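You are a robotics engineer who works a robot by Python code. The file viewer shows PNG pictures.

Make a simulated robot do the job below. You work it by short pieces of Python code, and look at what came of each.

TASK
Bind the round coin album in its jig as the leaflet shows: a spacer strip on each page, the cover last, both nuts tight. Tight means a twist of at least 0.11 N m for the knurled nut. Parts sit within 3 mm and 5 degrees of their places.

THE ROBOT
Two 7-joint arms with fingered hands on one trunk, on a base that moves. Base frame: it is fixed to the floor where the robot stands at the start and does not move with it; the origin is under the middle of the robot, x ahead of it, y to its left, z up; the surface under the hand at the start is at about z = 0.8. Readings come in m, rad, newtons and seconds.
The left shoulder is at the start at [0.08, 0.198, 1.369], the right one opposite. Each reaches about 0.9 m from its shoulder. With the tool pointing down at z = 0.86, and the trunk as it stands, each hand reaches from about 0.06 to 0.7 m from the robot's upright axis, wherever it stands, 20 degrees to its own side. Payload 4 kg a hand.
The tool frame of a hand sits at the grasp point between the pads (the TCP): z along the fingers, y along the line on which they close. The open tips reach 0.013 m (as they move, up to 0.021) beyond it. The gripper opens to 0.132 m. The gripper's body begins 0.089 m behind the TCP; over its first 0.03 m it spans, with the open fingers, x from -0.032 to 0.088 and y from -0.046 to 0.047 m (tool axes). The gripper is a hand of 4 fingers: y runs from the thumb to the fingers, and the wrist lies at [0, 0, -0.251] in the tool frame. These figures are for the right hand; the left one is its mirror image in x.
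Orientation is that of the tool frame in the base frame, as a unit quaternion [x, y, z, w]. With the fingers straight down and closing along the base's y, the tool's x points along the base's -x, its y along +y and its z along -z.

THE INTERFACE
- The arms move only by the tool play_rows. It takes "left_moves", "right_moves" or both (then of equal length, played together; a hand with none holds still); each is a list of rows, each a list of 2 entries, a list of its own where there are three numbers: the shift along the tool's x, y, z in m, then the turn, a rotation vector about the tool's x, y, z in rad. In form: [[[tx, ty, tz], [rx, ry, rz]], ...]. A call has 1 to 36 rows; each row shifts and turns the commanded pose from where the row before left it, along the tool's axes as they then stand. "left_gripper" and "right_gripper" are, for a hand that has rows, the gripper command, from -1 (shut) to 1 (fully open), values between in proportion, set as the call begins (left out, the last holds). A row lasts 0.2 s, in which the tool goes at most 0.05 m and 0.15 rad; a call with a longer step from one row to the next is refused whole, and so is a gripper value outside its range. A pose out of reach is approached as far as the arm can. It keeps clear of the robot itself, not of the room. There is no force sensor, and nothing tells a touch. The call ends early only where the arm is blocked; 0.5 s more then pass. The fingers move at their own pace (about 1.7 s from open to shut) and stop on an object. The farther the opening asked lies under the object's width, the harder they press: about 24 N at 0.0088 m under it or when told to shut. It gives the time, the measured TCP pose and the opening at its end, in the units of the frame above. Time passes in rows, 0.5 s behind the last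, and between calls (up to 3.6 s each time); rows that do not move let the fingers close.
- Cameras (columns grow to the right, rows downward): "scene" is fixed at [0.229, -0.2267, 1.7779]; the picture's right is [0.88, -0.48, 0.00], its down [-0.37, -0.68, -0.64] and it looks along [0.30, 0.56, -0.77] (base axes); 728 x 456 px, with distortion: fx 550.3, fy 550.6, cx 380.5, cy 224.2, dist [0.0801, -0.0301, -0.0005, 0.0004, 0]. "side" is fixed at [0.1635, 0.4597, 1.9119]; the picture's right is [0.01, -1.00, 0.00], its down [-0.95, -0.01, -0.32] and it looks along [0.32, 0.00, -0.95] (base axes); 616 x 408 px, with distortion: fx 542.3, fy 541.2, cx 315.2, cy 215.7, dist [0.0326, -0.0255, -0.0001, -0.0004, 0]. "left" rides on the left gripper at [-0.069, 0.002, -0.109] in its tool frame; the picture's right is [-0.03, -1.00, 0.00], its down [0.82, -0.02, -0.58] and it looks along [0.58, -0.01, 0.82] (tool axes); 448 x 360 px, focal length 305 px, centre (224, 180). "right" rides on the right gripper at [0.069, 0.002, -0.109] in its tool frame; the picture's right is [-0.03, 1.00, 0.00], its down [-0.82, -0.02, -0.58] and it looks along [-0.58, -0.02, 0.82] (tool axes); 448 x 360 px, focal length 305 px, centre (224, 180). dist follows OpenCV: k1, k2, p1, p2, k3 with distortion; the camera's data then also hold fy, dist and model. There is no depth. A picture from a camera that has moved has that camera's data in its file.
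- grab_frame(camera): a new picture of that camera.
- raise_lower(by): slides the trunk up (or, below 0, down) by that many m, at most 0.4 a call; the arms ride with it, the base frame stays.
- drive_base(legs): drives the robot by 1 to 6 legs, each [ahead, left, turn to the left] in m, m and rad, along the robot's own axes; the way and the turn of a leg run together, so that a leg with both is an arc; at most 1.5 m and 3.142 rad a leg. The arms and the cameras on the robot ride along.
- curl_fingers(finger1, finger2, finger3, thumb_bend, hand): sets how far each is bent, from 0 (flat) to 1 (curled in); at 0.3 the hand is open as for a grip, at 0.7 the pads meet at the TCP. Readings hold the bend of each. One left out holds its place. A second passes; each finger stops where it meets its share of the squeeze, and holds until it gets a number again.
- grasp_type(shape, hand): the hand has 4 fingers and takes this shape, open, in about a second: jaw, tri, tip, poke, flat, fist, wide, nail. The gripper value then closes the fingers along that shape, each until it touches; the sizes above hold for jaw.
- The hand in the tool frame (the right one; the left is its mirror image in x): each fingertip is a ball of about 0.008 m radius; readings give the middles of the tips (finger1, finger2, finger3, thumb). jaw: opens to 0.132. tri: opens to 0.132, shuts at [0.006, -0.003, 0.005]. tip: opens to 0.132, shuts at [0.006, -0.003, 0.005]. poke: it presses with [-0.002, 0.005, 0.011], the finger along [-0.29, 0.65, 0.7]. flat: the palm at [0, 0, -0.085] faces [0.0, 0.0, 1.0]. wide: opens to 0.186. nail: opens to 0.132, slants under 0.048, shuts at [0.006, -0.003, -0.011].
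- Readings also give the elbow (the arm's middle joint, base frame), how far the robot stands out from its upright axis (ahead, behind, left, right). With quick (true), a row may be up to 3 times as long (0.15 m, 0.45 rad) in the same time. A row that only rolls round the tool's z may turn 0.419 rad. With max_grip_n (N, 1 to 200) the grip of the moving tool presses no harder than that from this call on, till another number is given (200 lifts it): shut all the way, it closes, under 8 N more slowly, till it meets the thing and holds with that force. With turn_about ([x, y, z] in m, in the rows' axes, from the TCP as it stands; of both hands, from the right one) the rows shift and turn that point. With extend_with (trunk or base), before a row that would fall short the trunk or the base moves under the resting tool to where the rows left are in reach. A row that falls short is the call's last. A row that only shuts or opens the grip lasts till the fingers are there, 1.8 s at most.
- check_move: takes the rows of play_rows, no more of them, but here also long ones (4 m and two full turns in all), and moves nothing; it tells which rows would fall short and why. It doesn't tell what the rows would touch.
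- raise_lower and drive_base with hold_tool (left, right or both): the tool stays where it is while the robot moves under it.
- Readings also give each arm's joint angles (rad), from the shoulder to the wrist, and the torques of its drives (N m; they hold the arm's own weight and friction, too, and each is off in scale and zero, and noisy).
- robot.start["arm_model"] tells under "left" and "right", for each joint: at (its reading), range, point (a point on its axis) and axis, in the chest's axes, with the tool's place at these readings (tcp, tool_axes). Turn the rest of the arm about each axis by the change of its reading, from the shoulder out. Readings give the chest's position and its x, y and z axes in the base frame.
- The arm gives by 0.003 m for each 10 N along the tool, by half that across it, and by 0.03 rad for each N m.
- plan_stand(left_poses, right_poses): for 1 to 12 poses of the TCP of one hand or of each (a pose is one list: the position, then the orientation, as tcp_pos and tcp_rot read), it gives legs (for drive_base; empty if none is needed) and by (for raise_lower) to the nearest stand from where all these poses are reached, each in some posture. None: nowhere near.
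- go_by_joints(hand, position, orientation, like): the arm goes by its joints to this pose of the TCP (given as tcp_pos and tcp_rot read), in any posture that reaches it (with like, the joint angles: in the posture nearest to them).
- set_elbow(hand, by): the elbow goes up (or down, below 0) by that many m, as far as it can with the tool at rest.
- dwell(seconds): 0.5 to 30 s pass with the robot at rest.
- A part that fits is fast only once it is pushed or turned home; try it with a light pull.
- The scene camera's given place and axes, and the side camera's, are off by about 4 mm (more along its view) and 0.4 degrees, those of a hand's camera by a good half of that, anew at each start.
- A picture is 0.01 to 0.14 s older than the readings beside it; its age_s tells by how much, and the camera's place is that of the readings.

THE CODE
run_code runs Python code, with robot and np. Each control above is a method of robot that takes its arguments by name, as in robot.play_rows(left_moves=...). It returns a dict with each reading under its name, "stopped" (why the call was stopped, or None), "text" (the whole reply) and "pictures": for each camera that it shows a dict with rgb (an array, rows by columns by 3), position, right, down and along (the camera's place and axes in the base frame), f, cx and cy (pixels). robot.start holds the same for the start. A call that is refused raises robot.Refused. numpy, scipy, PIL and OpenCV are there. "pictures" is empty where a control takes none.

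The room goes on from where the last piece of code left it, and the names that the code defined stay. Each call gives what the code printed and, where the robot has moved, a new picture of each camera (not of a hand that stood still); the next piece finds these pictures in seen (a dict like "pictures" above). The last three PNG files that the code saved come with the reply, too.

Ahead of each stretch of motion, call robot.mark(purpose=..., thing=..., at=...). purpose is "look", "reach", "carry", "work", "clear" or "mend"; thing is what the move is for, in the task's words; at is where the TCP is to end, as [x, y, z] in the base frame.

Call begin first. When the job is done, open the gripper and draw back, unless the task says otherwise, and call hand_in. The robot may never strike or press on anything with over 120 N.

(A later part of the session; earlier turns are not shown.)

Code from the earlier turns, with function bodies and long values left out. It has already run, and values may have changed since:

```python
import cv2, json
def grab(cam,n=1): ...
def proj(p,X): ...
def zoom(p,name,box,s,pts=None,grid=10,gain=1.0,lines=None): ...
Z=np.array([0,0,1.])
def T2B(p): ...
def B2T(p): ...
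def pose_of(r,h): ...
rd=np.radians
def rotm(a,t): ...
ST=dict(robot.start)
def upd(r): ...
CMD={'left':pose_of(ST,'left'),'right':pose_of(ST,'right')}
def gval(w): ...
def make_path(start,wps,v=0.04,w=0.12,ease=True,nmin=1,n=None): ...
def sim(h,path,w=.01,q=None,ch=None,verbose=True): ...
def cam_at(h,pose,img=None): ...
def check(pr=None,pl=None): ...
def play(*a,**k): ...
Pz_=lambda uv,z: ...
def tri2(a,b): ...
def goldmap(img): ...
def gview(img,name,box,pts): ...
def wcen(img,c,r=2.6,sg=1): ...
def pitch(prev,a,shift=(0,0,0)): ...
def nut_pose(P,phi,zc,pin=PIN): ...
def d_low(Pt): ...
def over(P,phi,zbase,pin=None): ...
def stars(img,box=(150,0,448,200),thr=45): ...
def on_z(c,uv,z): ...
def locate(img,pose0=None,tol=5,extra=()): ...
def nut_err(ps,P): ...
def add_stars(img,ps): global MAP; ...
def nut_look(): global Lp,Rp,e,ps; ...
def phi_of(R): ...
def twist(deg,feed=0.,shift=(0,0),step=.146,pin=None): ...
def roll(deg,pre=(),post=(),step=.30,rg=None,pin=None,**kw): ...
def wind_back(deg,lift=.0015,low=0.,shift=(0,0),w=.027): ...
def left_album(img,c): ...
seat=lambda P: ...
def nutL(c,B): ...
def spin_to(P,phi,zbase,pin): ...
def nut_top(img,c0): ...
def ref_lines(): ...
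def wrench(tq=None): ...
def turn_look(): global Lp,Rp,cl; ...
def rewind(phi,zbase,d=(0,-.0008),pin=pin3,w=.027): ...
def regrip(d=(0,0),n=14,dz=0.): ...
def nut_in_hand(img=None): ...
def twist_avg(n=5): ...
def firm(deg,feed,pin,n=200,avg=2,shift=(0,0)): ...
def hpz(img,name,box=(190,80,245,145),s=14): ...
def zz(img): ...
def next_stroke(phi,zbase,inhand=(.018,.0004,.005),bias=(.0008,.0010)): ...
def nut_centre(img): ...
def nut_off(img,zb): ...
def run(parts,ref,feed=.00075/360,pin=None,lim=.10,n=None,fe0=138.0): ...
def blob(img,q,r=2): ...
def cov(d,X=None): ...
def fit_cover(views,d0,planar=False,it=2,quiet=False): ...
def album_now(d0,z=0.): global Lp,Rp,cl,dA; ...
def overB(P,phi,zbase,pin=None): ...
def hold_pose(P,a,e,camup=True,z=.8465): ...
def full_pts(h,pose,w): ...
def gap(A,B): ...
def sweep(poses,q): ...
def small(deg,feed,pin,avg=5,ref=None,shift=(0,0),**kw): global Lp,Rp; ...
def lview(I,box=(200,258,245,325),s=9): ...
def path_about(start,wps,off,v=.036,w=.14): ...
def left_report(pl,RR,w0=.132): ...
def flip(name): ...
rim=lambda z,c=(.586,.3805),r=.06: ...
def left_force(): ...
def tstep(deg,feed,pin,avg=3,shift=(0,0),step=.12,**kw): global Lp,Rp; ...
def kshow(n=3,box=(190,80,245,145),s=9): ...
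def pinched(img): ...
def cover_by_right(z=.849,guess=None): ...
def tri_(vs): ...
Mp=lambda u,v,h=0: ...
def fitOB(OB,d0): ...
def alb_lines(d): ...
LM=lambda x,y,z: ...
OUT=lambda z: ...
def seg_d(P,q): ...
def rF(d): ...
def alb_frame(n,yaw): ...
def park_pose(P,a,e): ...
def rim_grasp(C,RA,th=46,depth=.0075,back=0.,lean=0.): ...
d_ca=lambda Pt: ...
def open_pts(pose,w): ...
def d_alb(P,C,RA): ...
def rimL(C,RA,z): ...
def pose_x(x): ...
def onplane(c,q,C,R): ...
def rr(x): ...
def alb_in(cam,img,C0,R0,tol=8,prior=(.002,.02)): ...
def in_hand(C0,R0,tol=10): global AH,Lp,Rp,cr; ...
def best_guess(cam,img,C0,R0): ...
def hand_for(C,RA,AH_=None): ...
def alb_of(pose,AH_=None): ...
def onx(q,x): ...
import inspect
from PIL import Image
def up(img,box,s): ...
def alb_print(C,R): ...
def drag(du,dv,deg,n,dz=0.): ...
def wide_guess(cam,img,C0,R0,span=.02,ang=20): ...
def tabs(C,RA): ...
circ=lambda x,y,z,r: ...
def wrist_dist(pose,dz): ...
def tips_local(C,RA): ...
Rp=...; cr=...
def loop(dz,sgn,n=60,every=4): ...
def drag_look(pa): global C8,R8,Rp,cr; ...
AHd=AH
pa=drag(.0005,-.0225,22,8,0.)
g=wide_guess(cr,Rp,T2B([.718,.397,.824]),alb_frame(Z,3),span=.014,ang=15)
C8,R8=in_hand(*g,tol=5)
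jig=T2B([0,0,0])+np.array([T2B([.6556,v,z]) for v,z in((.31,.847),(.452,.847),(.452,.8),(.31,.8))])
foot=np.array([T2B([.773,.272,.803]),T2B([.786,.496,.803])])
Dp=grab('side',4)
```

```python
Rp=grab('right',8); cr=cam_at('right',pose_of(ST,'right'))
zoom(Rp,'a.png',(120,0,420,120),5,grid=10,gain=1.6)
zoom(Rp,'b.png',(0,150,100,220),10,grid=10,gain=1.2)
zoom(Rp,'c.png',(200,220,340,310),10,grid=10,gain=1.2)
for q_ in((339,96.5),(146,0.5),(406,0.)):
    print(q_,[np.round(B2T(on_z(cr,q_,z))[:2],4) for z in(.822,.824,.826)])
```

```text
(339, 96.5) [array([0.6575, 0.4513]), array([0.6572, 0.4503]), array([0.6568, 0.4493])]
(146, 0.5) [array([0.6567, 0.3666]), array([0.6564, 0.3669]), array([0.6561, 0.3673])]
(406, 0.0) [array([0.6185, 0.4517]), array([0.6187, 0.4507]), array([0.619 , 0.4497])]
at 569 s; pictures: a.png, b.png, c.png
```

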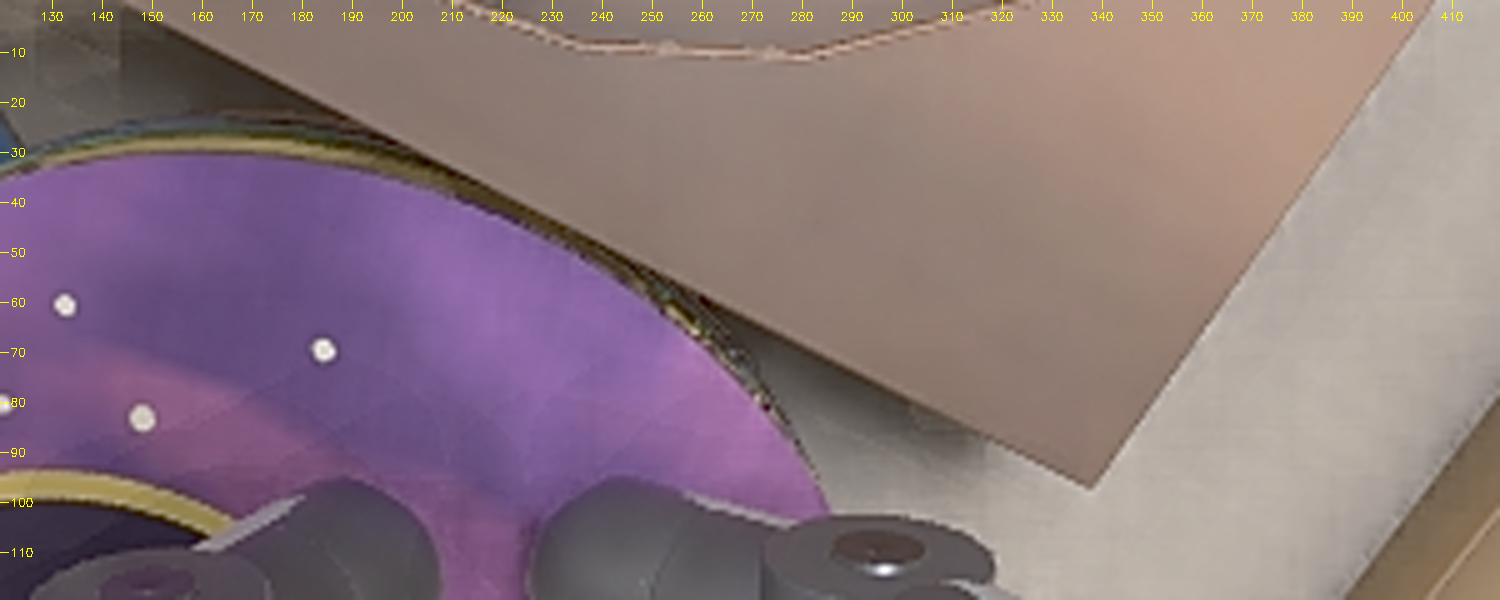

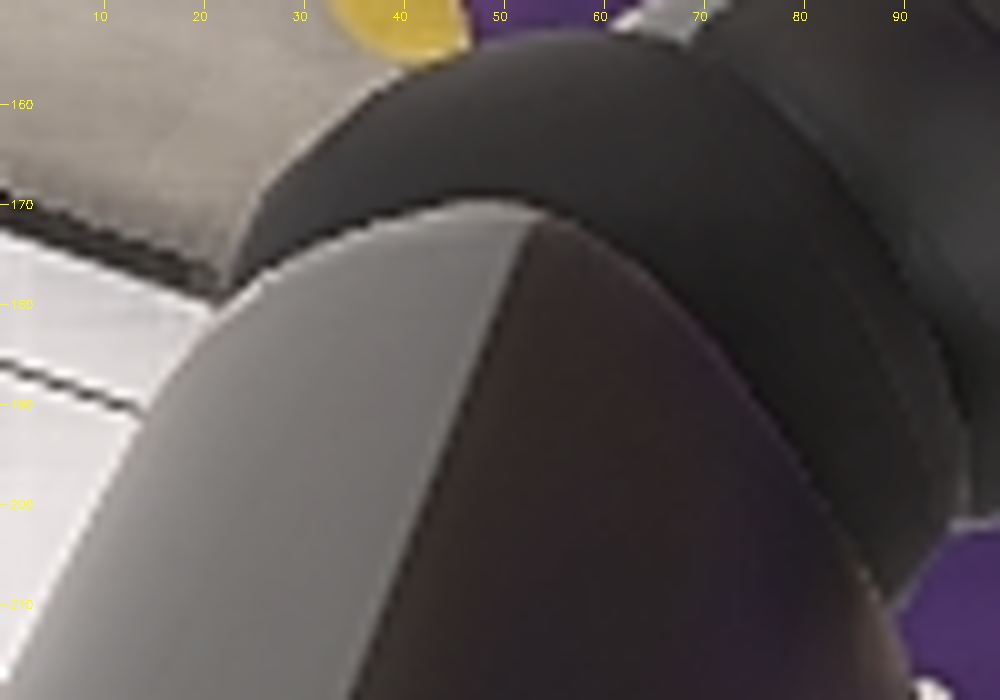

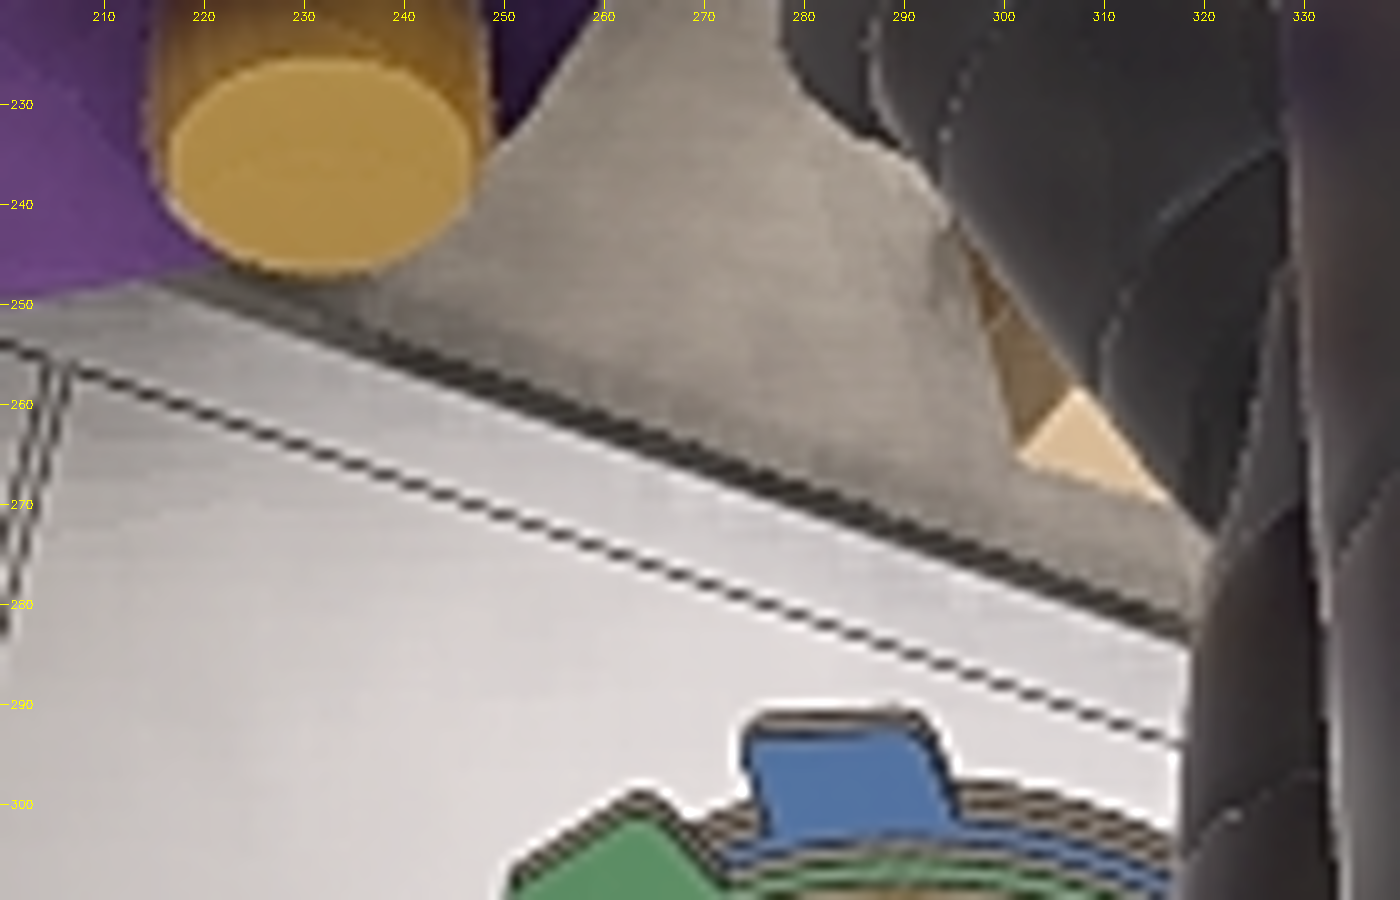

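```python
for q_ in((0,168.6),(20,176),(240,253.5),(318,281.2)):
    print(q_,[np.round(B2T(on_z(cr,q_,z))[:2],4).tolist() for z in(.7985,.80)])
for q_ in((0,172),(20,179.3),(240,256.6),(318,284)):
    print(q_,[np.round(B2T(on_z(cr,q_,z))[:2],4).tolist() for z in(.801,.803)])
print(np.round(B2T(on_z(cr,(301.5,265.3),.83)),4))
print(np.round(B2T(tabs(C8,R8)),4))
```

```text
(0, 168.6) [[0.7791, 0.3075], [0.7777, 0.3083]]
(20, 176) [[0.7799, 0.3186], [0.7784, 0.3193]]
(240, 253.5) [[0.7869, 0.4681], [0.7854, 0.4674]]
(318, 281.2) [[0.7903, 0.5376], [0.7888, 0.5361]]
(0, 172) [[0.7793, 0.3089], [0.7773, 0.31]]
(20, 179.3) [[0.78, 0.3199], [0.7781, 0.3208]]
(240, 256.6) [[0.7873, 0.4682], [0.7853, 0.4672]]
(318, 284) [[0.7907, 0.5371], [0.7886, 0.5351]]
[0.7494 0.489  0.83  ]
[[0.6671 0.3487 0.8016]
 [0.6839 0.3358 0.8015]
 [0.6942 0.3312 0.8066]
 [0.7149 0.327  0.8065]
 [0.7261 0.3273 0.8116]
 [0.7466 0.3326 0.8115]
 [0.7577 0.3384 0.8166]
 [0.7727 0.3515 0.8165]]
at 569 s; pictures: none, as the robot has not moved
```

```python
p,R=CMD['right']
up1=[(p+[0,0,z],R) for z in(.006,.016,.026)]
CA=C8.copy(); RA=alb_frame(Z,2.0)
G=rim_grasp(CA,RA,60,.0055); print('phi',phi_of(G[1]),np.round(B2T(G[0]),4))
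hov=(G[0]+[0,0,.036],G[1])
pa=make_path(up1[-1],[hov],v=.02,w=.13)
sim('right',up1+pa+[G])
if check(up1+pa+[(G[0]+[0,0,.018],G[1]),G]):
    robot.mark(purpose='mend',thing='coin album',at=hov[0].tolist())
    play(right=up1)
    play(right=pa,rg=gval(.125),max_grip_n=30)
    print(ST['right_bend'],ST['right_fingertips'])
    C8,R8=in_hand(CA,RA); alb_print(C8,R8); tips_local(C8,R8)
```

```text
phi -27.999999999999996 [0.7187 0.3985 0.8233]
right rows 13 ik err 0.0001 leaflet clr 0.082 q end [-0.18  1.01 -0.39  0.95  0.62 -1.92  0.06] qmin [-0.22  0.95 -0.39  0.95  0.62 -2.18 -0.74] qmax [-0.18  1.01 -0.35  1.15  0.76 -1.92  0.16]
every row is in reach
right n 3 err mm [-0.6 -0.8  0.3] mrad [ 1. -3. -2.] w 0.0074 q [-0.222, 0.929, -0.342, 1.18, 0.777, -2.204, -0.667] t 569.8
right n 9 err mm [-1.3  0.8 -0.2] mrad [ 3.  1. -2.] w 0.1248 q [-0.182, 0.965, -0.347, 1.105, 0.738, -2.135, 0.183] t 571.9
[0.32, 0.32, 0.32, 0.32] [[0.018, 0.0717, 0.0053], [-0.0181, 0.0705, 0.0046], [-0.0171, -0.0716, 0.0043], [0.0192, -0.0709, 0.0056]]
18 stars, rms px 0.08 moved mm [-0.5  0.5 -0.8] deg [ 0.2  0.5 -0. ]
tips: radius, angle, depth [[74.1, 74.8, 30.9], [72.4, 46.3, 31.8], [73.5, -107.5, 31.7], [73.9, -136.1, 30.2]]
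centre in tool [-0.9  0.  36.1] normal [-0.007  0.003 -1.   ] x [-0.865  0.502  0.007]
album centre [0.7182 0.399  0.823 ] yaw 2.0 normal [ 0.008 -0.003  1.   ]
[[19.4, 71.5, 30.9], [50.0, 52.3, 31.8], [-22.2, -70.1, 31.7], [-53.2, -51.2, 30.2]]
at 572 s; pictures: scene, right, side
```

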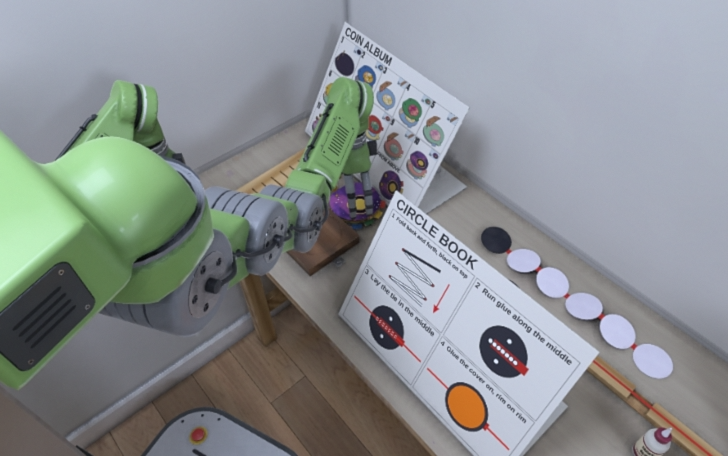

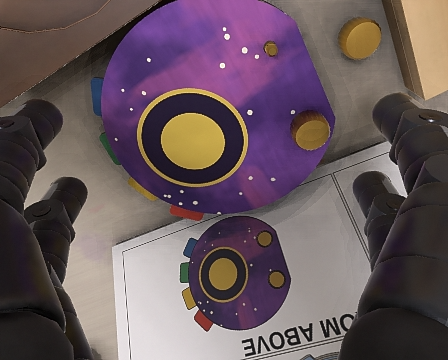

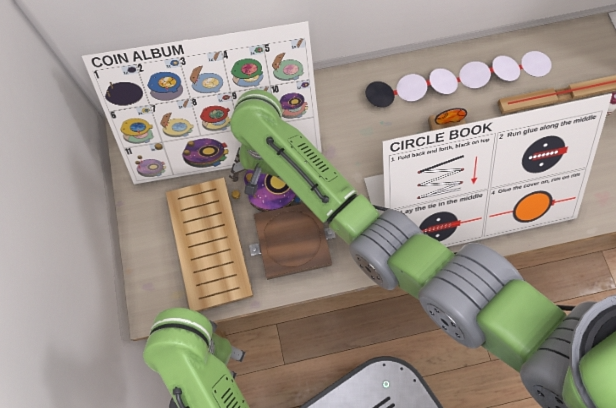

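```python
Sp=grab('scene',6); zoom(Sp,'a.png',(315,130,395,225),10,grid=10,gain=1.3)
p,R=CMD['right']; d=T2B([.0012,0,0]); R2=rotm(Z,rd(1.5))@R
pa=[(p+d-[0,0,z],R2) for z in(.006,.015,.023,.029,.033,.0355)]
if check(pa):
    robot.mark(purpose='mend',thing='coin album',at=pa[-1][0].tolist())
    play(right=pa); print(ST['right_bend'],ST['right_fingertips'],ST['right_joint torques'])
    C8,R8=in_hand(C8,R8); alb_print(C8,R8); tips_local(C8,R8)
    Sp=grab('scene',6); zoom(Sp,'b.png',(315,140,395,235),10,grid=10,gain=1.3)
    zoom(Rp,'c.png',(0,0,448,360),3,grid=0,gain=1.5)
```

```text
every row is in reach
right n 6 err mm [-0.2  0.1  0.6] mrad [-0.  4. -2.] w 0.1248 q [-0.18, 0.984, -0.353, 0.962, 0.634, -1.944, 0.049] t 573.4
[0.32, 0.32, 0.32, 0.32] [[0.018, 0.0717, 0.0053], [-0.0181, 0.0705, 0.0046], [-0.0171, -0.0716, 0.0043], [0.0192, -0.0709, 0.0056]] [0.14, 24.56, 12.25, 10.65, -0.05, -0.11, 0.12]
18 stars, rms px 0.11 moved mm [ 0.4 -0.8  0.5] deg [-0.1  0.1 -0.1]
tips: radius, angle, depth [[74.5, 74.7, -4.4], [73.8, 46.6, -3.4], [73.0, -104.3, -3.4], [72.4, -133.2, -4.9]]
centre in tool [ 0.9 -0.8  0.9] normal [-0.006  0.002 -1.   ] x [-0.878  0.478  0.006]
album centre [0.7185 0.3982 0.8235] yaw 1.9 normal [ 0.01  -0.001  1.   ]
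[[19.6, 71.9, -4.4], [50.8, 53.6, -3.4], [-18.0, -70.8, -3.4], [-49.6, -52.8, -4.9]]
at 573 s; pictures: scene, right, side, a.png, b.png, c.png
```

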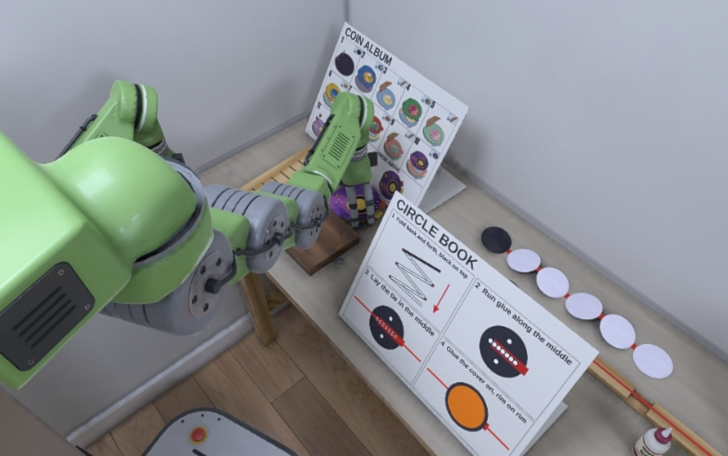

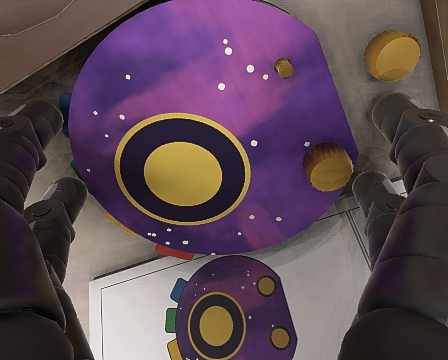

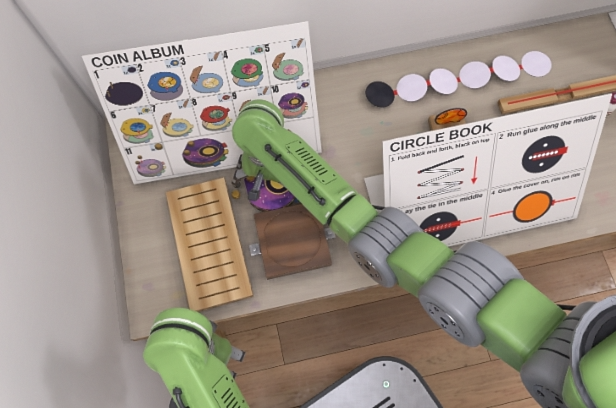

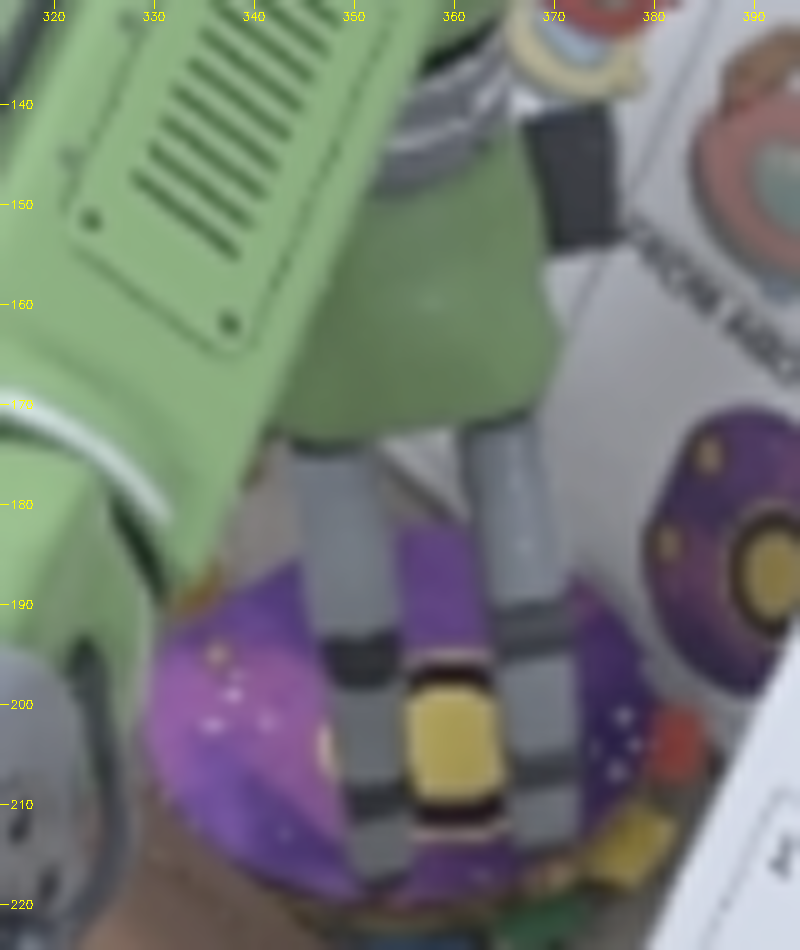

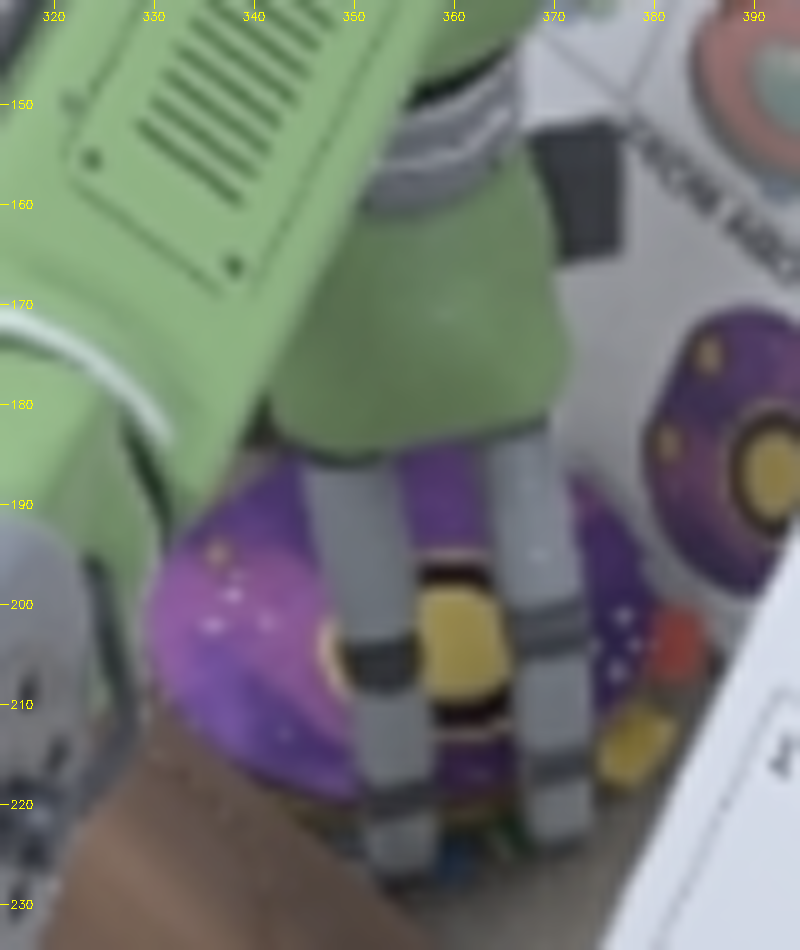

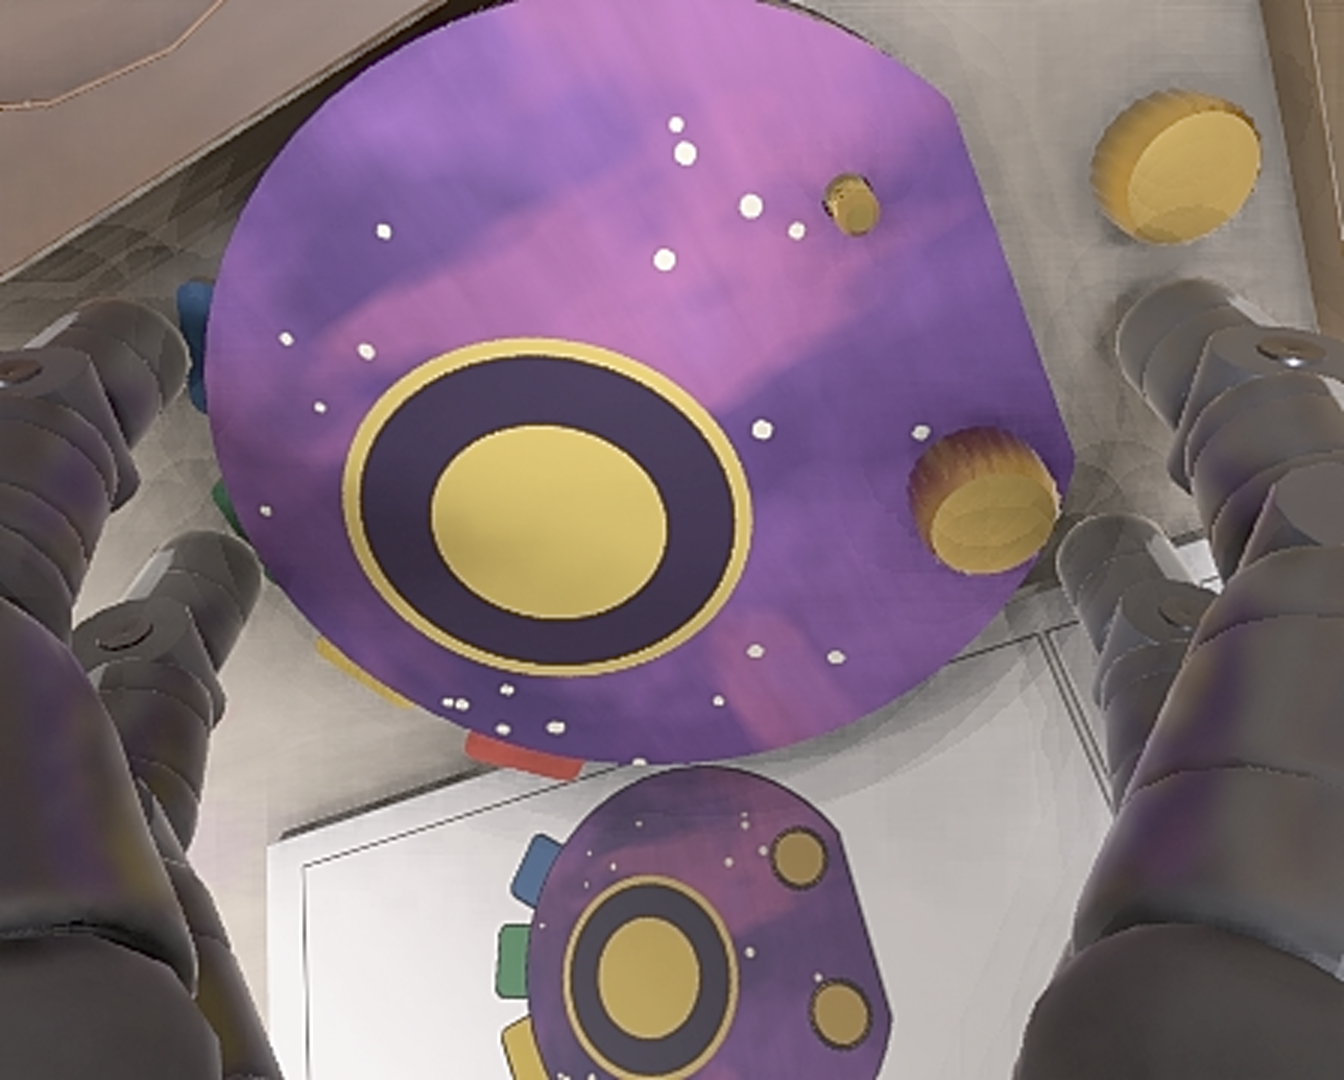

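```python
p,R=CMD['right']; pa=[(p-[0,0,.002]-R@np.array([0,.0008,0]),R)]
robot.mark(purpose='mend',thing='coin album',at=pa[-1][0].tolist())
play(right=pa)
upd(robot.curl_fingers(finger1=.395,thumb_bend=.372,finger2=.368,finger3=.37,hand='right'))
print(ST['right_bend'],ST['right_fingertips'],ST['right_joint torques'])
C8,R8=in_hand(C8,R8); alb_print(C8,R8); tips_local(C8,R8)
zoom(Rp,'c.png',(0,0,448,360),3,grid=0,gain=1.5)
```

```text
right n 1 err mm [-0.3  1.6  1.3] mrad [-1.  3. -2.] w 0.1248 q [-0.18, 0.983, -0.353, 0.96, 0.63, -1.937, 0.045] t 573.9
[0.38, 0.35, 0.36, 0.36] [[0.0175, 0.0604, 0.0052], [-0.0181, 0.065, 0.0049], [-0.0179, -0.0643, 0.0046], [0.0191, -0.0648, 0.0045]] [0.5, 24.32, 13.15, 10.4, -0.11, -0.03, 0.12]
16 stars, rms px 0.10 moved mm [0.1 2.2 1. ] deg [-0.2  0.  -1.8]
tips: radius, angle, depth [[62.0, 78.8, -6.2], [67.1, 46.8, -5.7], [67.6, -100.7, -6.1], [67.9, -132.3, -6.1]]
centre in tool [ 0.8  0.7 -1.2] normal [-0.005  0.005 -1.   ] x [-0.893  0.45   0.007]
album centre [0.7187 0.4004 0.8245] yaw 0.1 normal [0.011 0.003 1.   ]
[[12.1, 60.8, -6.2], [45.9, 48.9, -5.7], [-12.5, -66.4, -6.1], [-45.8, -50.2, -6.1]]
at 576 s; pictures: scene, right, side, c.png
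```

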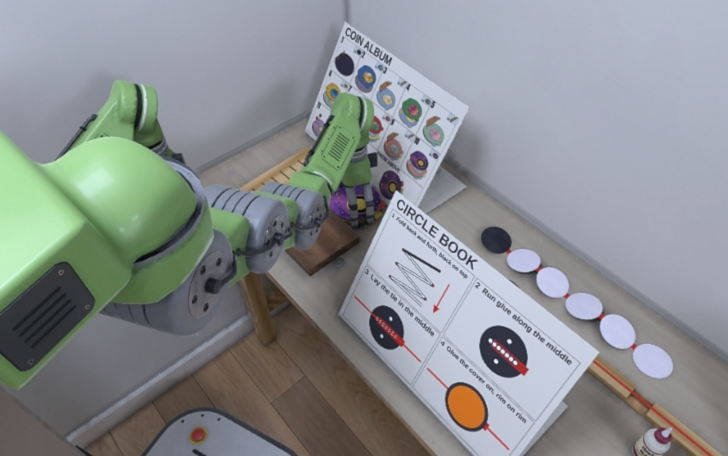

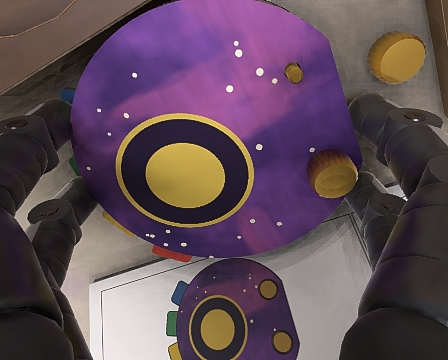

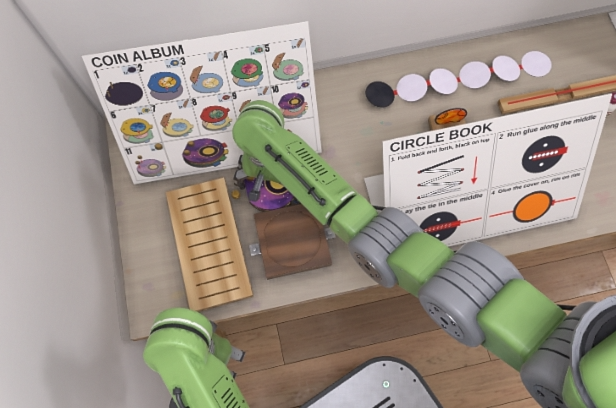

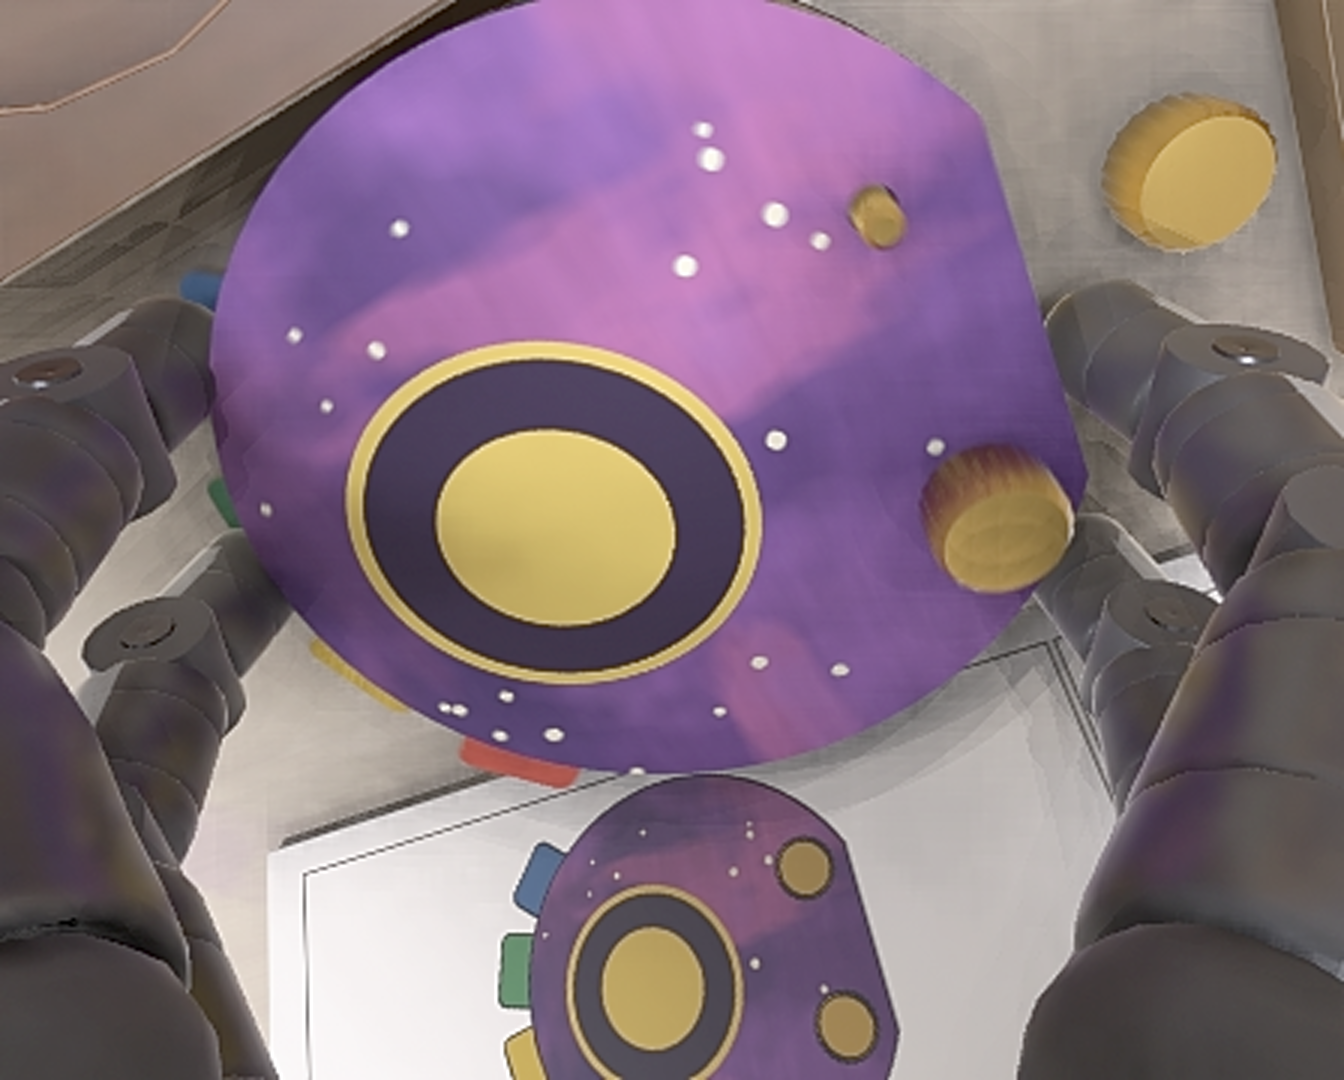

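```python
for i in range(2):
    C8,R8=in_hand(C8,R8); alb_print(C8,R8)
r=robot.grab_frame(camera='right'); print([l for l in r['text'].split('\n') if l.startswith(('time','right_bend','right_fingertips'))])
```

```text
13 stars, rms px 0.11 moved mm [-0.4  0.7 -0. ] deg [-0.1 -0.  -4.5]
tips: radius, angle, depth [[61.4, 82.8, -6.1], [66.9, 50.7, -5.7], [68.2, -95.7, -6.1], [68.2, -127.2, -6.1]]
centre in tool [ 1.5  1.1 -1.2] normal [-0.004  0.005 -1.   ] x [-0.925  0.379  0.006]
album centre [0.7183 0.4011 0.8245] yaw -4.4 normal [0.011 0.003 1.   ]
18 stars, rms px 0.10 moved mm [-0.1  0.1  0. ] deg [ 0.1 -0.  -0.4]
tips: radius, angle, depth [[61.4, 83.2, -6.2], [66.8, 51.0, -5.8], [68.3, -95.3, -6.0], [68.2, -126.7, -6.0]]
centre in tool [ 1.6  1.2 -1.2] normal [-0.005  0.004 -1.   ] x [-0.928  0.372  0.006]
album centre [0.7182 0.4011 0.8245] yaw -4.8 normal [0.011 0.002 1.   ]
[]
at 581 s; pictures: none, as the robot has not moved
```

```python
fr=[robot.grab_frame(camera='right') for i in range(8)]
print(fr[0].keys()); print(fr[0]['text'][:300],'|',fr[-1]['text'][:300])
A=np.array([f['pictures']['right']['rgb'] for f in fr]).astype(float)
Image.fromarray(np.clip(cv2.resize(A.std(0).mean(2),None,fx=2,fy=2)*25,0,255).astype(np.uint8)).save('a.png')
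upd(robot.dwell(seconds=.5)); print(ST['right_bend'],ST['right_fingertips'],ST['right_joint torques'],ST['time'])
C8,R8=in_hand(C8,R8); alb_print(C8,R8); tips_local(C8,R8)
```

```text
dict_keys(['stopped', 'text', 'taken', 'pictures'])
taken | taken
[0.38, 0.35, 0.37, 0.36] [[0.0175, 0.0604, 0.0052], [-0.0181, 0.065, 0.0049], [-0.0185, -0.0631, 0.0051], [0.0197, -0.0629, 0.0048]] [0.24, 24.76, 12.07, 9.68, -0.12, 0.02, -0.03] 586.9
18 stars, rms px 0.10 moved mm [0.1 0.4 0. ] deg [ 0.   0.  -1.2]
tips: radius, angle, depth [[61.1, 84.4, -6.2], [66.6, 52.1, -5.7], [67.6, -93.2, -6.3], [66.8, -126.3, -6.2]]
centre in tool [ 1.6  1.4 -1.1] normal [-0.005  0.003 -1.   ] x [-0.936  0.352  0.006]
album centre [0.7183 0.4015 0.8245] yaw -6.0 normal [0.011 0.001 1.   ]
[[5.9, 60.8, -6.2], [40.9, 52.6, -5.7], [-3.8, -67.5, -6.3], [-39.5, -53.9, -6.2]]
at 588 s; pictures: scene, side, a.png
```

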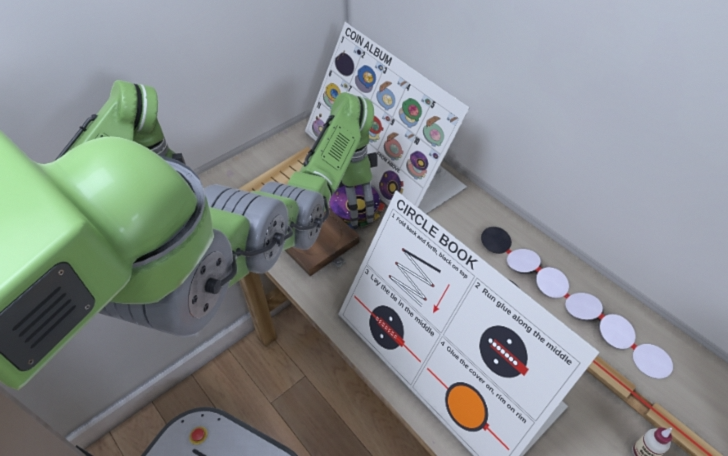

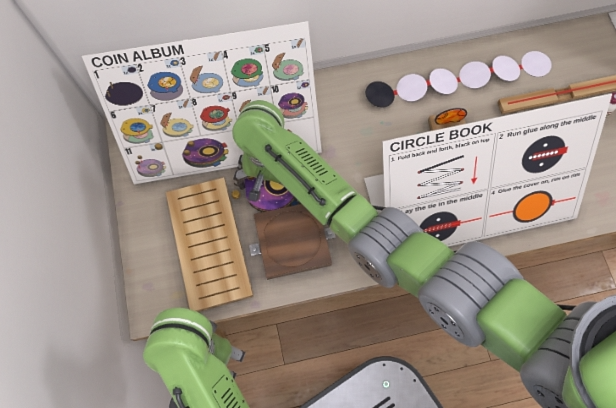

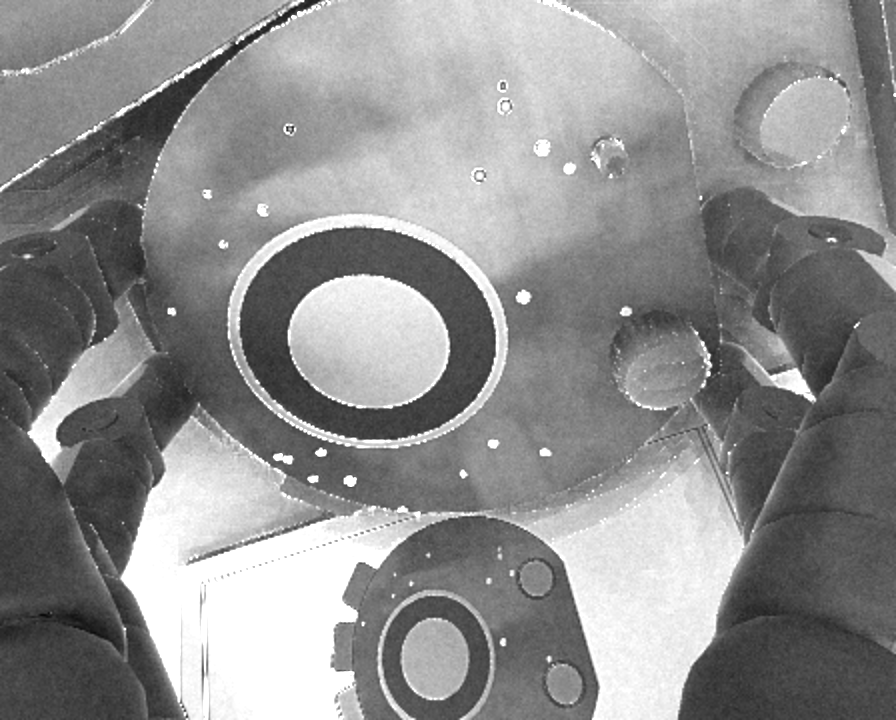

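```python
AHd=AH
pa=drag(0,-.016,28,7,0.)
if check(pa): drag_look(pa); zoom(Rp,'a.png',(0,0,448,360),3,grid=0,gain=1.5)
```

```text
every row is in reach
right n 7 err mm [-0.4  1.4  0.8] mrad [ 2. -4.  0.] w 0.1087 q [-0.157, 0.922, -0.321, 1.026, 0.653, -1.984, -0.445] t 593.1
[0.38, 0.35, 0.37, 0.36] [[0.0175, 0.0604, 0.0052], [-0.0181, 0.065, 0.0049], [-0.0185, -0.0631, 0.0051], [0.0197, -0.0629, 0.0048]] [ 0.56 23.93 12.98 10.43 -0.18  0.09 -0.03]
Traceback (most recent call last):
  File "code344", line 8, in drag_look
    C8,R8=in_hand(*g,tol=5); alb_print(C8,R8); tips_local(C8,R8)
          ~~~~~~~^^^^^^^^^^
  File "code315", line 5, in in_hand
    Rp=grab('right',6); cr=cam_at('right',pose_of(ST,'right')); C,RA=alb_in(cr,Rp,C0,R0,tol=tol); p,R=pose_of(ST,'right'); l=(np.array(ST['right_fingertips'])@R.T+p-C)@RA
                                                                     ~~~~~~^^^^^^^^^^^^^^^^^^^^^
  File "code314", line 6, in alb_in
    S=stars(img); P=proj(cam,C0+LST@R0.T); pr_=[(i,np.linalg.norm(S-q,axis=1).argmin()) for i,q in enumerate(P) if np.linalg.norm(S-q,axis=1).min()<tol and 0<q[1]<360]
  File "code224", line 7, in stars
    sl=np.s_[max(y-1,0):y+h+1,max(x-1,0):x+w+1]; W=np.clip((g-bg)[sl],0,.7*(g-bg)[sl].max()); W=np.clip(W-10,0,None); yy,xx=np.mgrid[sl]; out.append([(W*xx).sum()/W.sum(),(W*yy).sum()/W.sum()])
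                                                                                                                                                       ~^~~
ValueError: operands could not be broadcast together with shapes (5,5) (6,5)
at 595 s; pictures: scene, right, side
```

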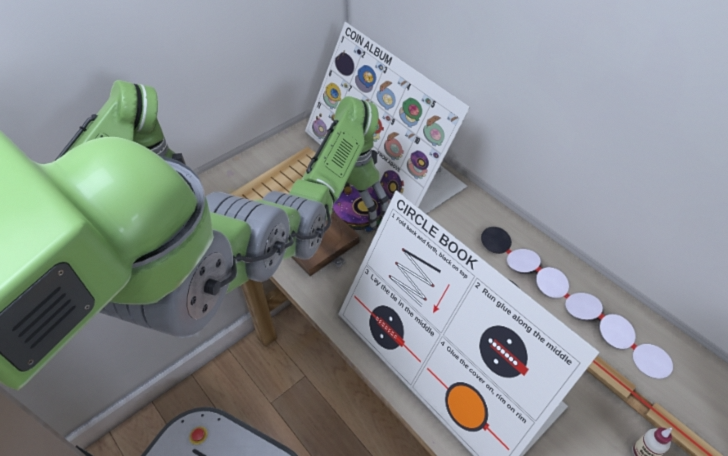

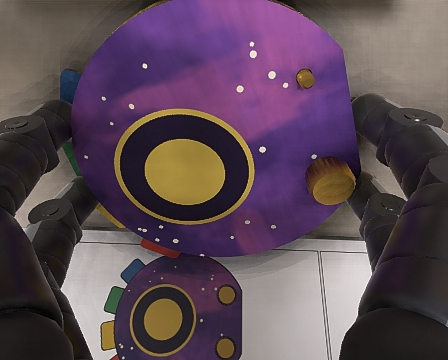

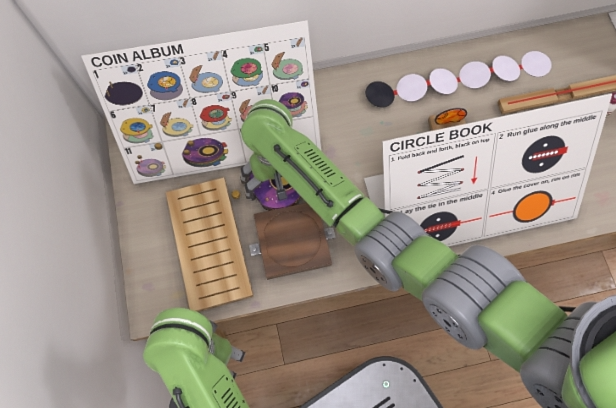

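```python
src=inspect.getsource(stars); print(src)
exec(src.replace("sl=np.s_[max(y-1,0):y+h+1,max(x-1,0):x+w+1]","sl=np.s_[max(y-1,0):min(y+h+1,g.shape[0]),max(x-1,0):min(x+w+1,g.shape[1])]"))
C8,R8=in_hand(*alb_of(pose_of(ST,'right'),AHd)); alb_print(C8,R8); tips_local(C8,R8)
zoom(Rp,'a.png',(0,0,448,360),3,grid=0,gain=1.5)
```

```text
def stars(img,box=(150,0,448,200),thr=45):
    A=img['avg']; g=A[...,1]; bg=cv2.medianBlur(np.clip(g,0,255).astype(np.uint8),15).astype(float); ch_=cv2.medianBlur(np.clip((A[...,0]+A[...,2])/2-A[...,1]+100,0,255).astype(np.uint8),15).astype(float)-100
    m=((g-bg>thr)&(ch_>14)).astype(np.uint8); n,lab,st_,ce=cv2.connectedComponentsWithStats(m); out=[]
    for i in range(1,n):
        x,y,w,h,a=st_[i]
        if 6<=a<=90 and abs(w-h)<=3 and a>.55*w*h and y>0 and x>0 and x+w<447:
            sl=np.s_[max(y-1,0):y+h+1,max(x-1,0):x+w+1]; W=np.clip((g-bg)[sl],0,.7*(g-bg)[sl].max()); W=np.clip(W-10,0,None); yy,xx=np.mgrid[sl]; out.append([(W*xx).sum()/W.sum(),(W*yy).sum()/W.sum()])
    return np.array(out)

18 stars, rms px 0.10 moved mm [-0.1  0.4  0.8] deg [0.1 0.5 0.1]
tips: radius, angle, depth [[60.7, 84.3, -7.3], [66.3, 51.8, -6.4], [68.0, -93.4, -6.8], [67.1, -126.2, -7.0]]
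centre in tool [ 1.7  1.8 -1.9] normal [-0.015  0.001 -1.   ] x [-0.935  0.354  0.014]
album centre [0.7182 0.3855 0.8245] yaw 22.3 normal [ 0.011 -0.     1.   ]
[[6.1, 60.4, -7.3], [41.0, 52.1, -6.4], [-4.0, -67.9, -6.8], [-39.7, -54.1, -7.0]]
at 599 s; pictures: a.png
```

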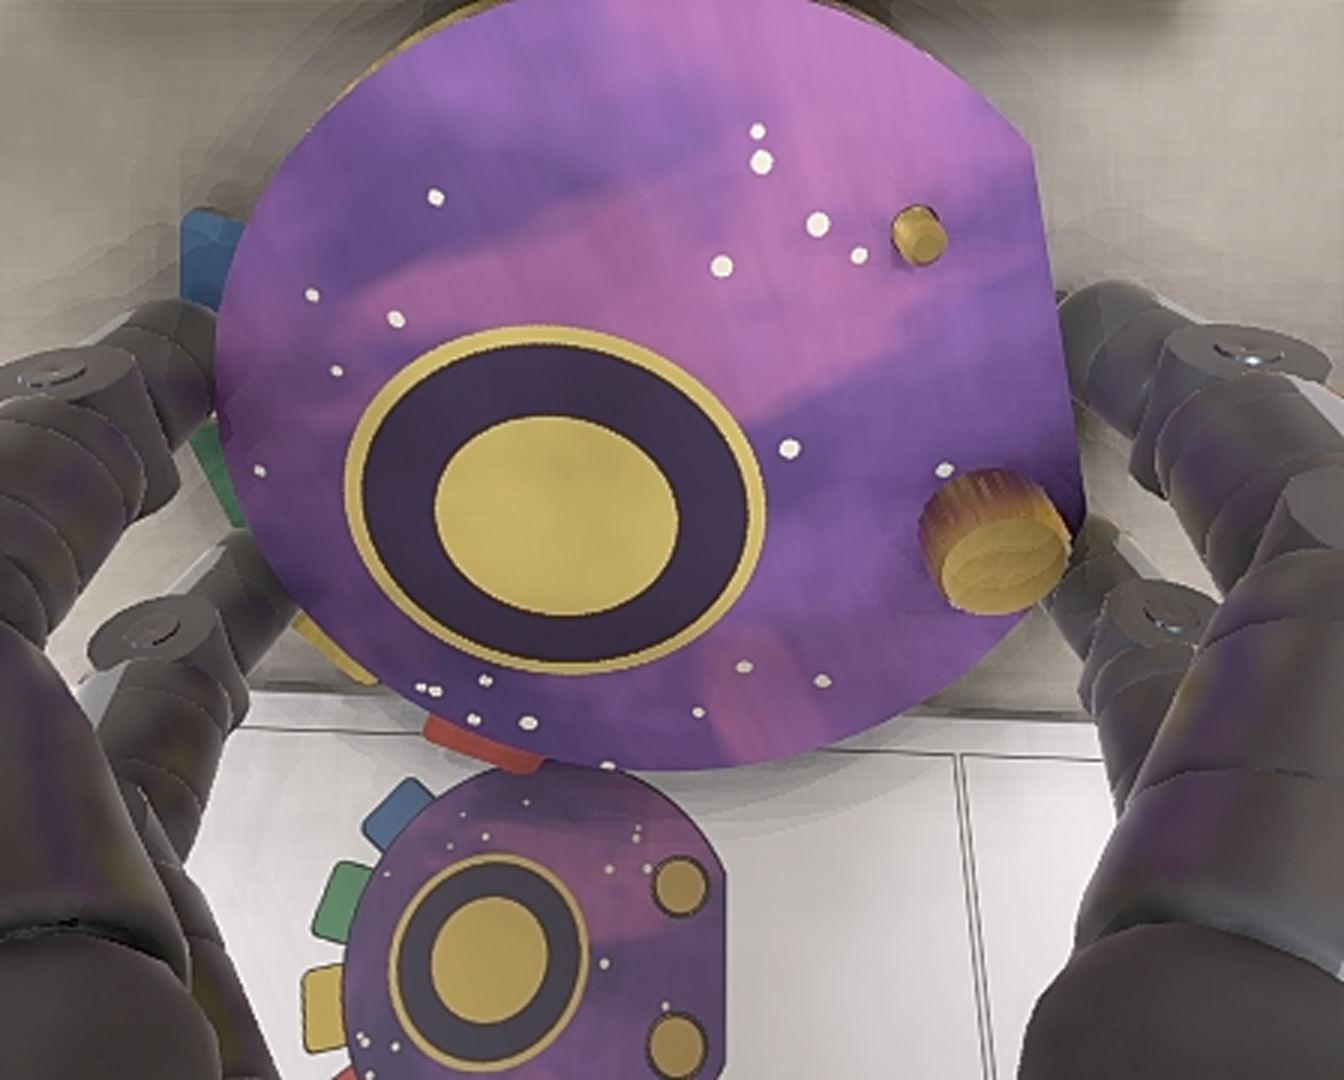

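```python
AHd=AH; p,R=CMD['right']; pa=[(p+[0,0,z],R) for z in(.002,.005)]
robot.mark(purpose='mend',thing='coin album',at=pa[-1][0].tolist())
play(right=pa); print(ST['right_bend'],ST['right_fingertips'],ST['right_joint torques'])
F=[grab('right',1) for i in range(8)]
po=pose_of(ST,'right'); cr=cam_at('right',po); C,RA=alb_of(po,AHd)
for f in F:
    C,RA=alb_in(cr,f,C,RA,tol=10); print('   centre in tool',np.round(po[1].T@(C-po[0])*1e3,1),'normal',np.round(po[1].T@RA[:,2],3))
```

```text
right n 2 err mm [-1.   0.8  1.1] mrad [-0. -4.  0.] w 0.1086 q [-0.157, 0.916, -0.316, 1.045, 0.665, -2.009, -0.429] t 600.3
[0.38, 0.35, 0.37, 0.37] [[0.0175, 0.0604, 0.0052], [-0.0181, 0.065, 0.0049], [-0.0173, -0.0631, 0.0064], [0.0197, -0.0629, 0.0048]] [-0.09, 24.8, 12.74, 9.63, -0.08, -0.12, 0.02]
18 stars, rms px 2.22 moved mm [-0.2 -0.3 -5.2] deg [-0.3 -0.3 -0.5]
   centre in tool [1.9 1.5 3.3] normal [-0.01   0.006 -1.   ]
18 stars, rms px 0.11 moved mm [-0.1  0.   0.1] deg [ 0.1  0.1 -0.1]
   centre in tool [2.  1.5 3.2] normal [-0.012  0.005 -1.   ]
18 stars, rms px 0.12 moved mm [-0.  -0.   0.1] deg [ 0.  -0.  -0.1]
   centre in tool [2.  1.5 3.2] normal [-0.011  0.005 -1.   ]
18 stars, rms px 0.12 moved mm [-0. -0.  0.] deg [-0.  -0.  -0.1]
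   centre in tool [2.  1.5 3.1] normal [-0.011  0.005 -1.   ]
18 stars, rms px 0.11 moved mm [-0. -0. -0.] deg [ 0.   0.  -0.1]
   centre in tool [2.  1.5 3.2] normal [-0.012  0.005 -1.   ]
18 stars, rms px 0.11 moved mm [ 0.  0. -0.] deg [-0.   0.  -0.1]
   centre in tool [2.  1.5 3.2] normal [-0.012  0.005 -1.   ]
18 stars, rms px 0.11 moved mm [0.  0.  0.1] deg [-0.  0. -0.]
   centre in tool [2.  1.5 3.1] normal [-0.013  0.005 -1.   ]
18 stars, rms px 0.11 moved mm [-0.  0.  0.] deg [ 0. -0. -0.]
   centre in tool [2.  1.5 3.1] normal [-0.012  0.005 -1.   ]
at 601 s; pictures: scene, right, side
```

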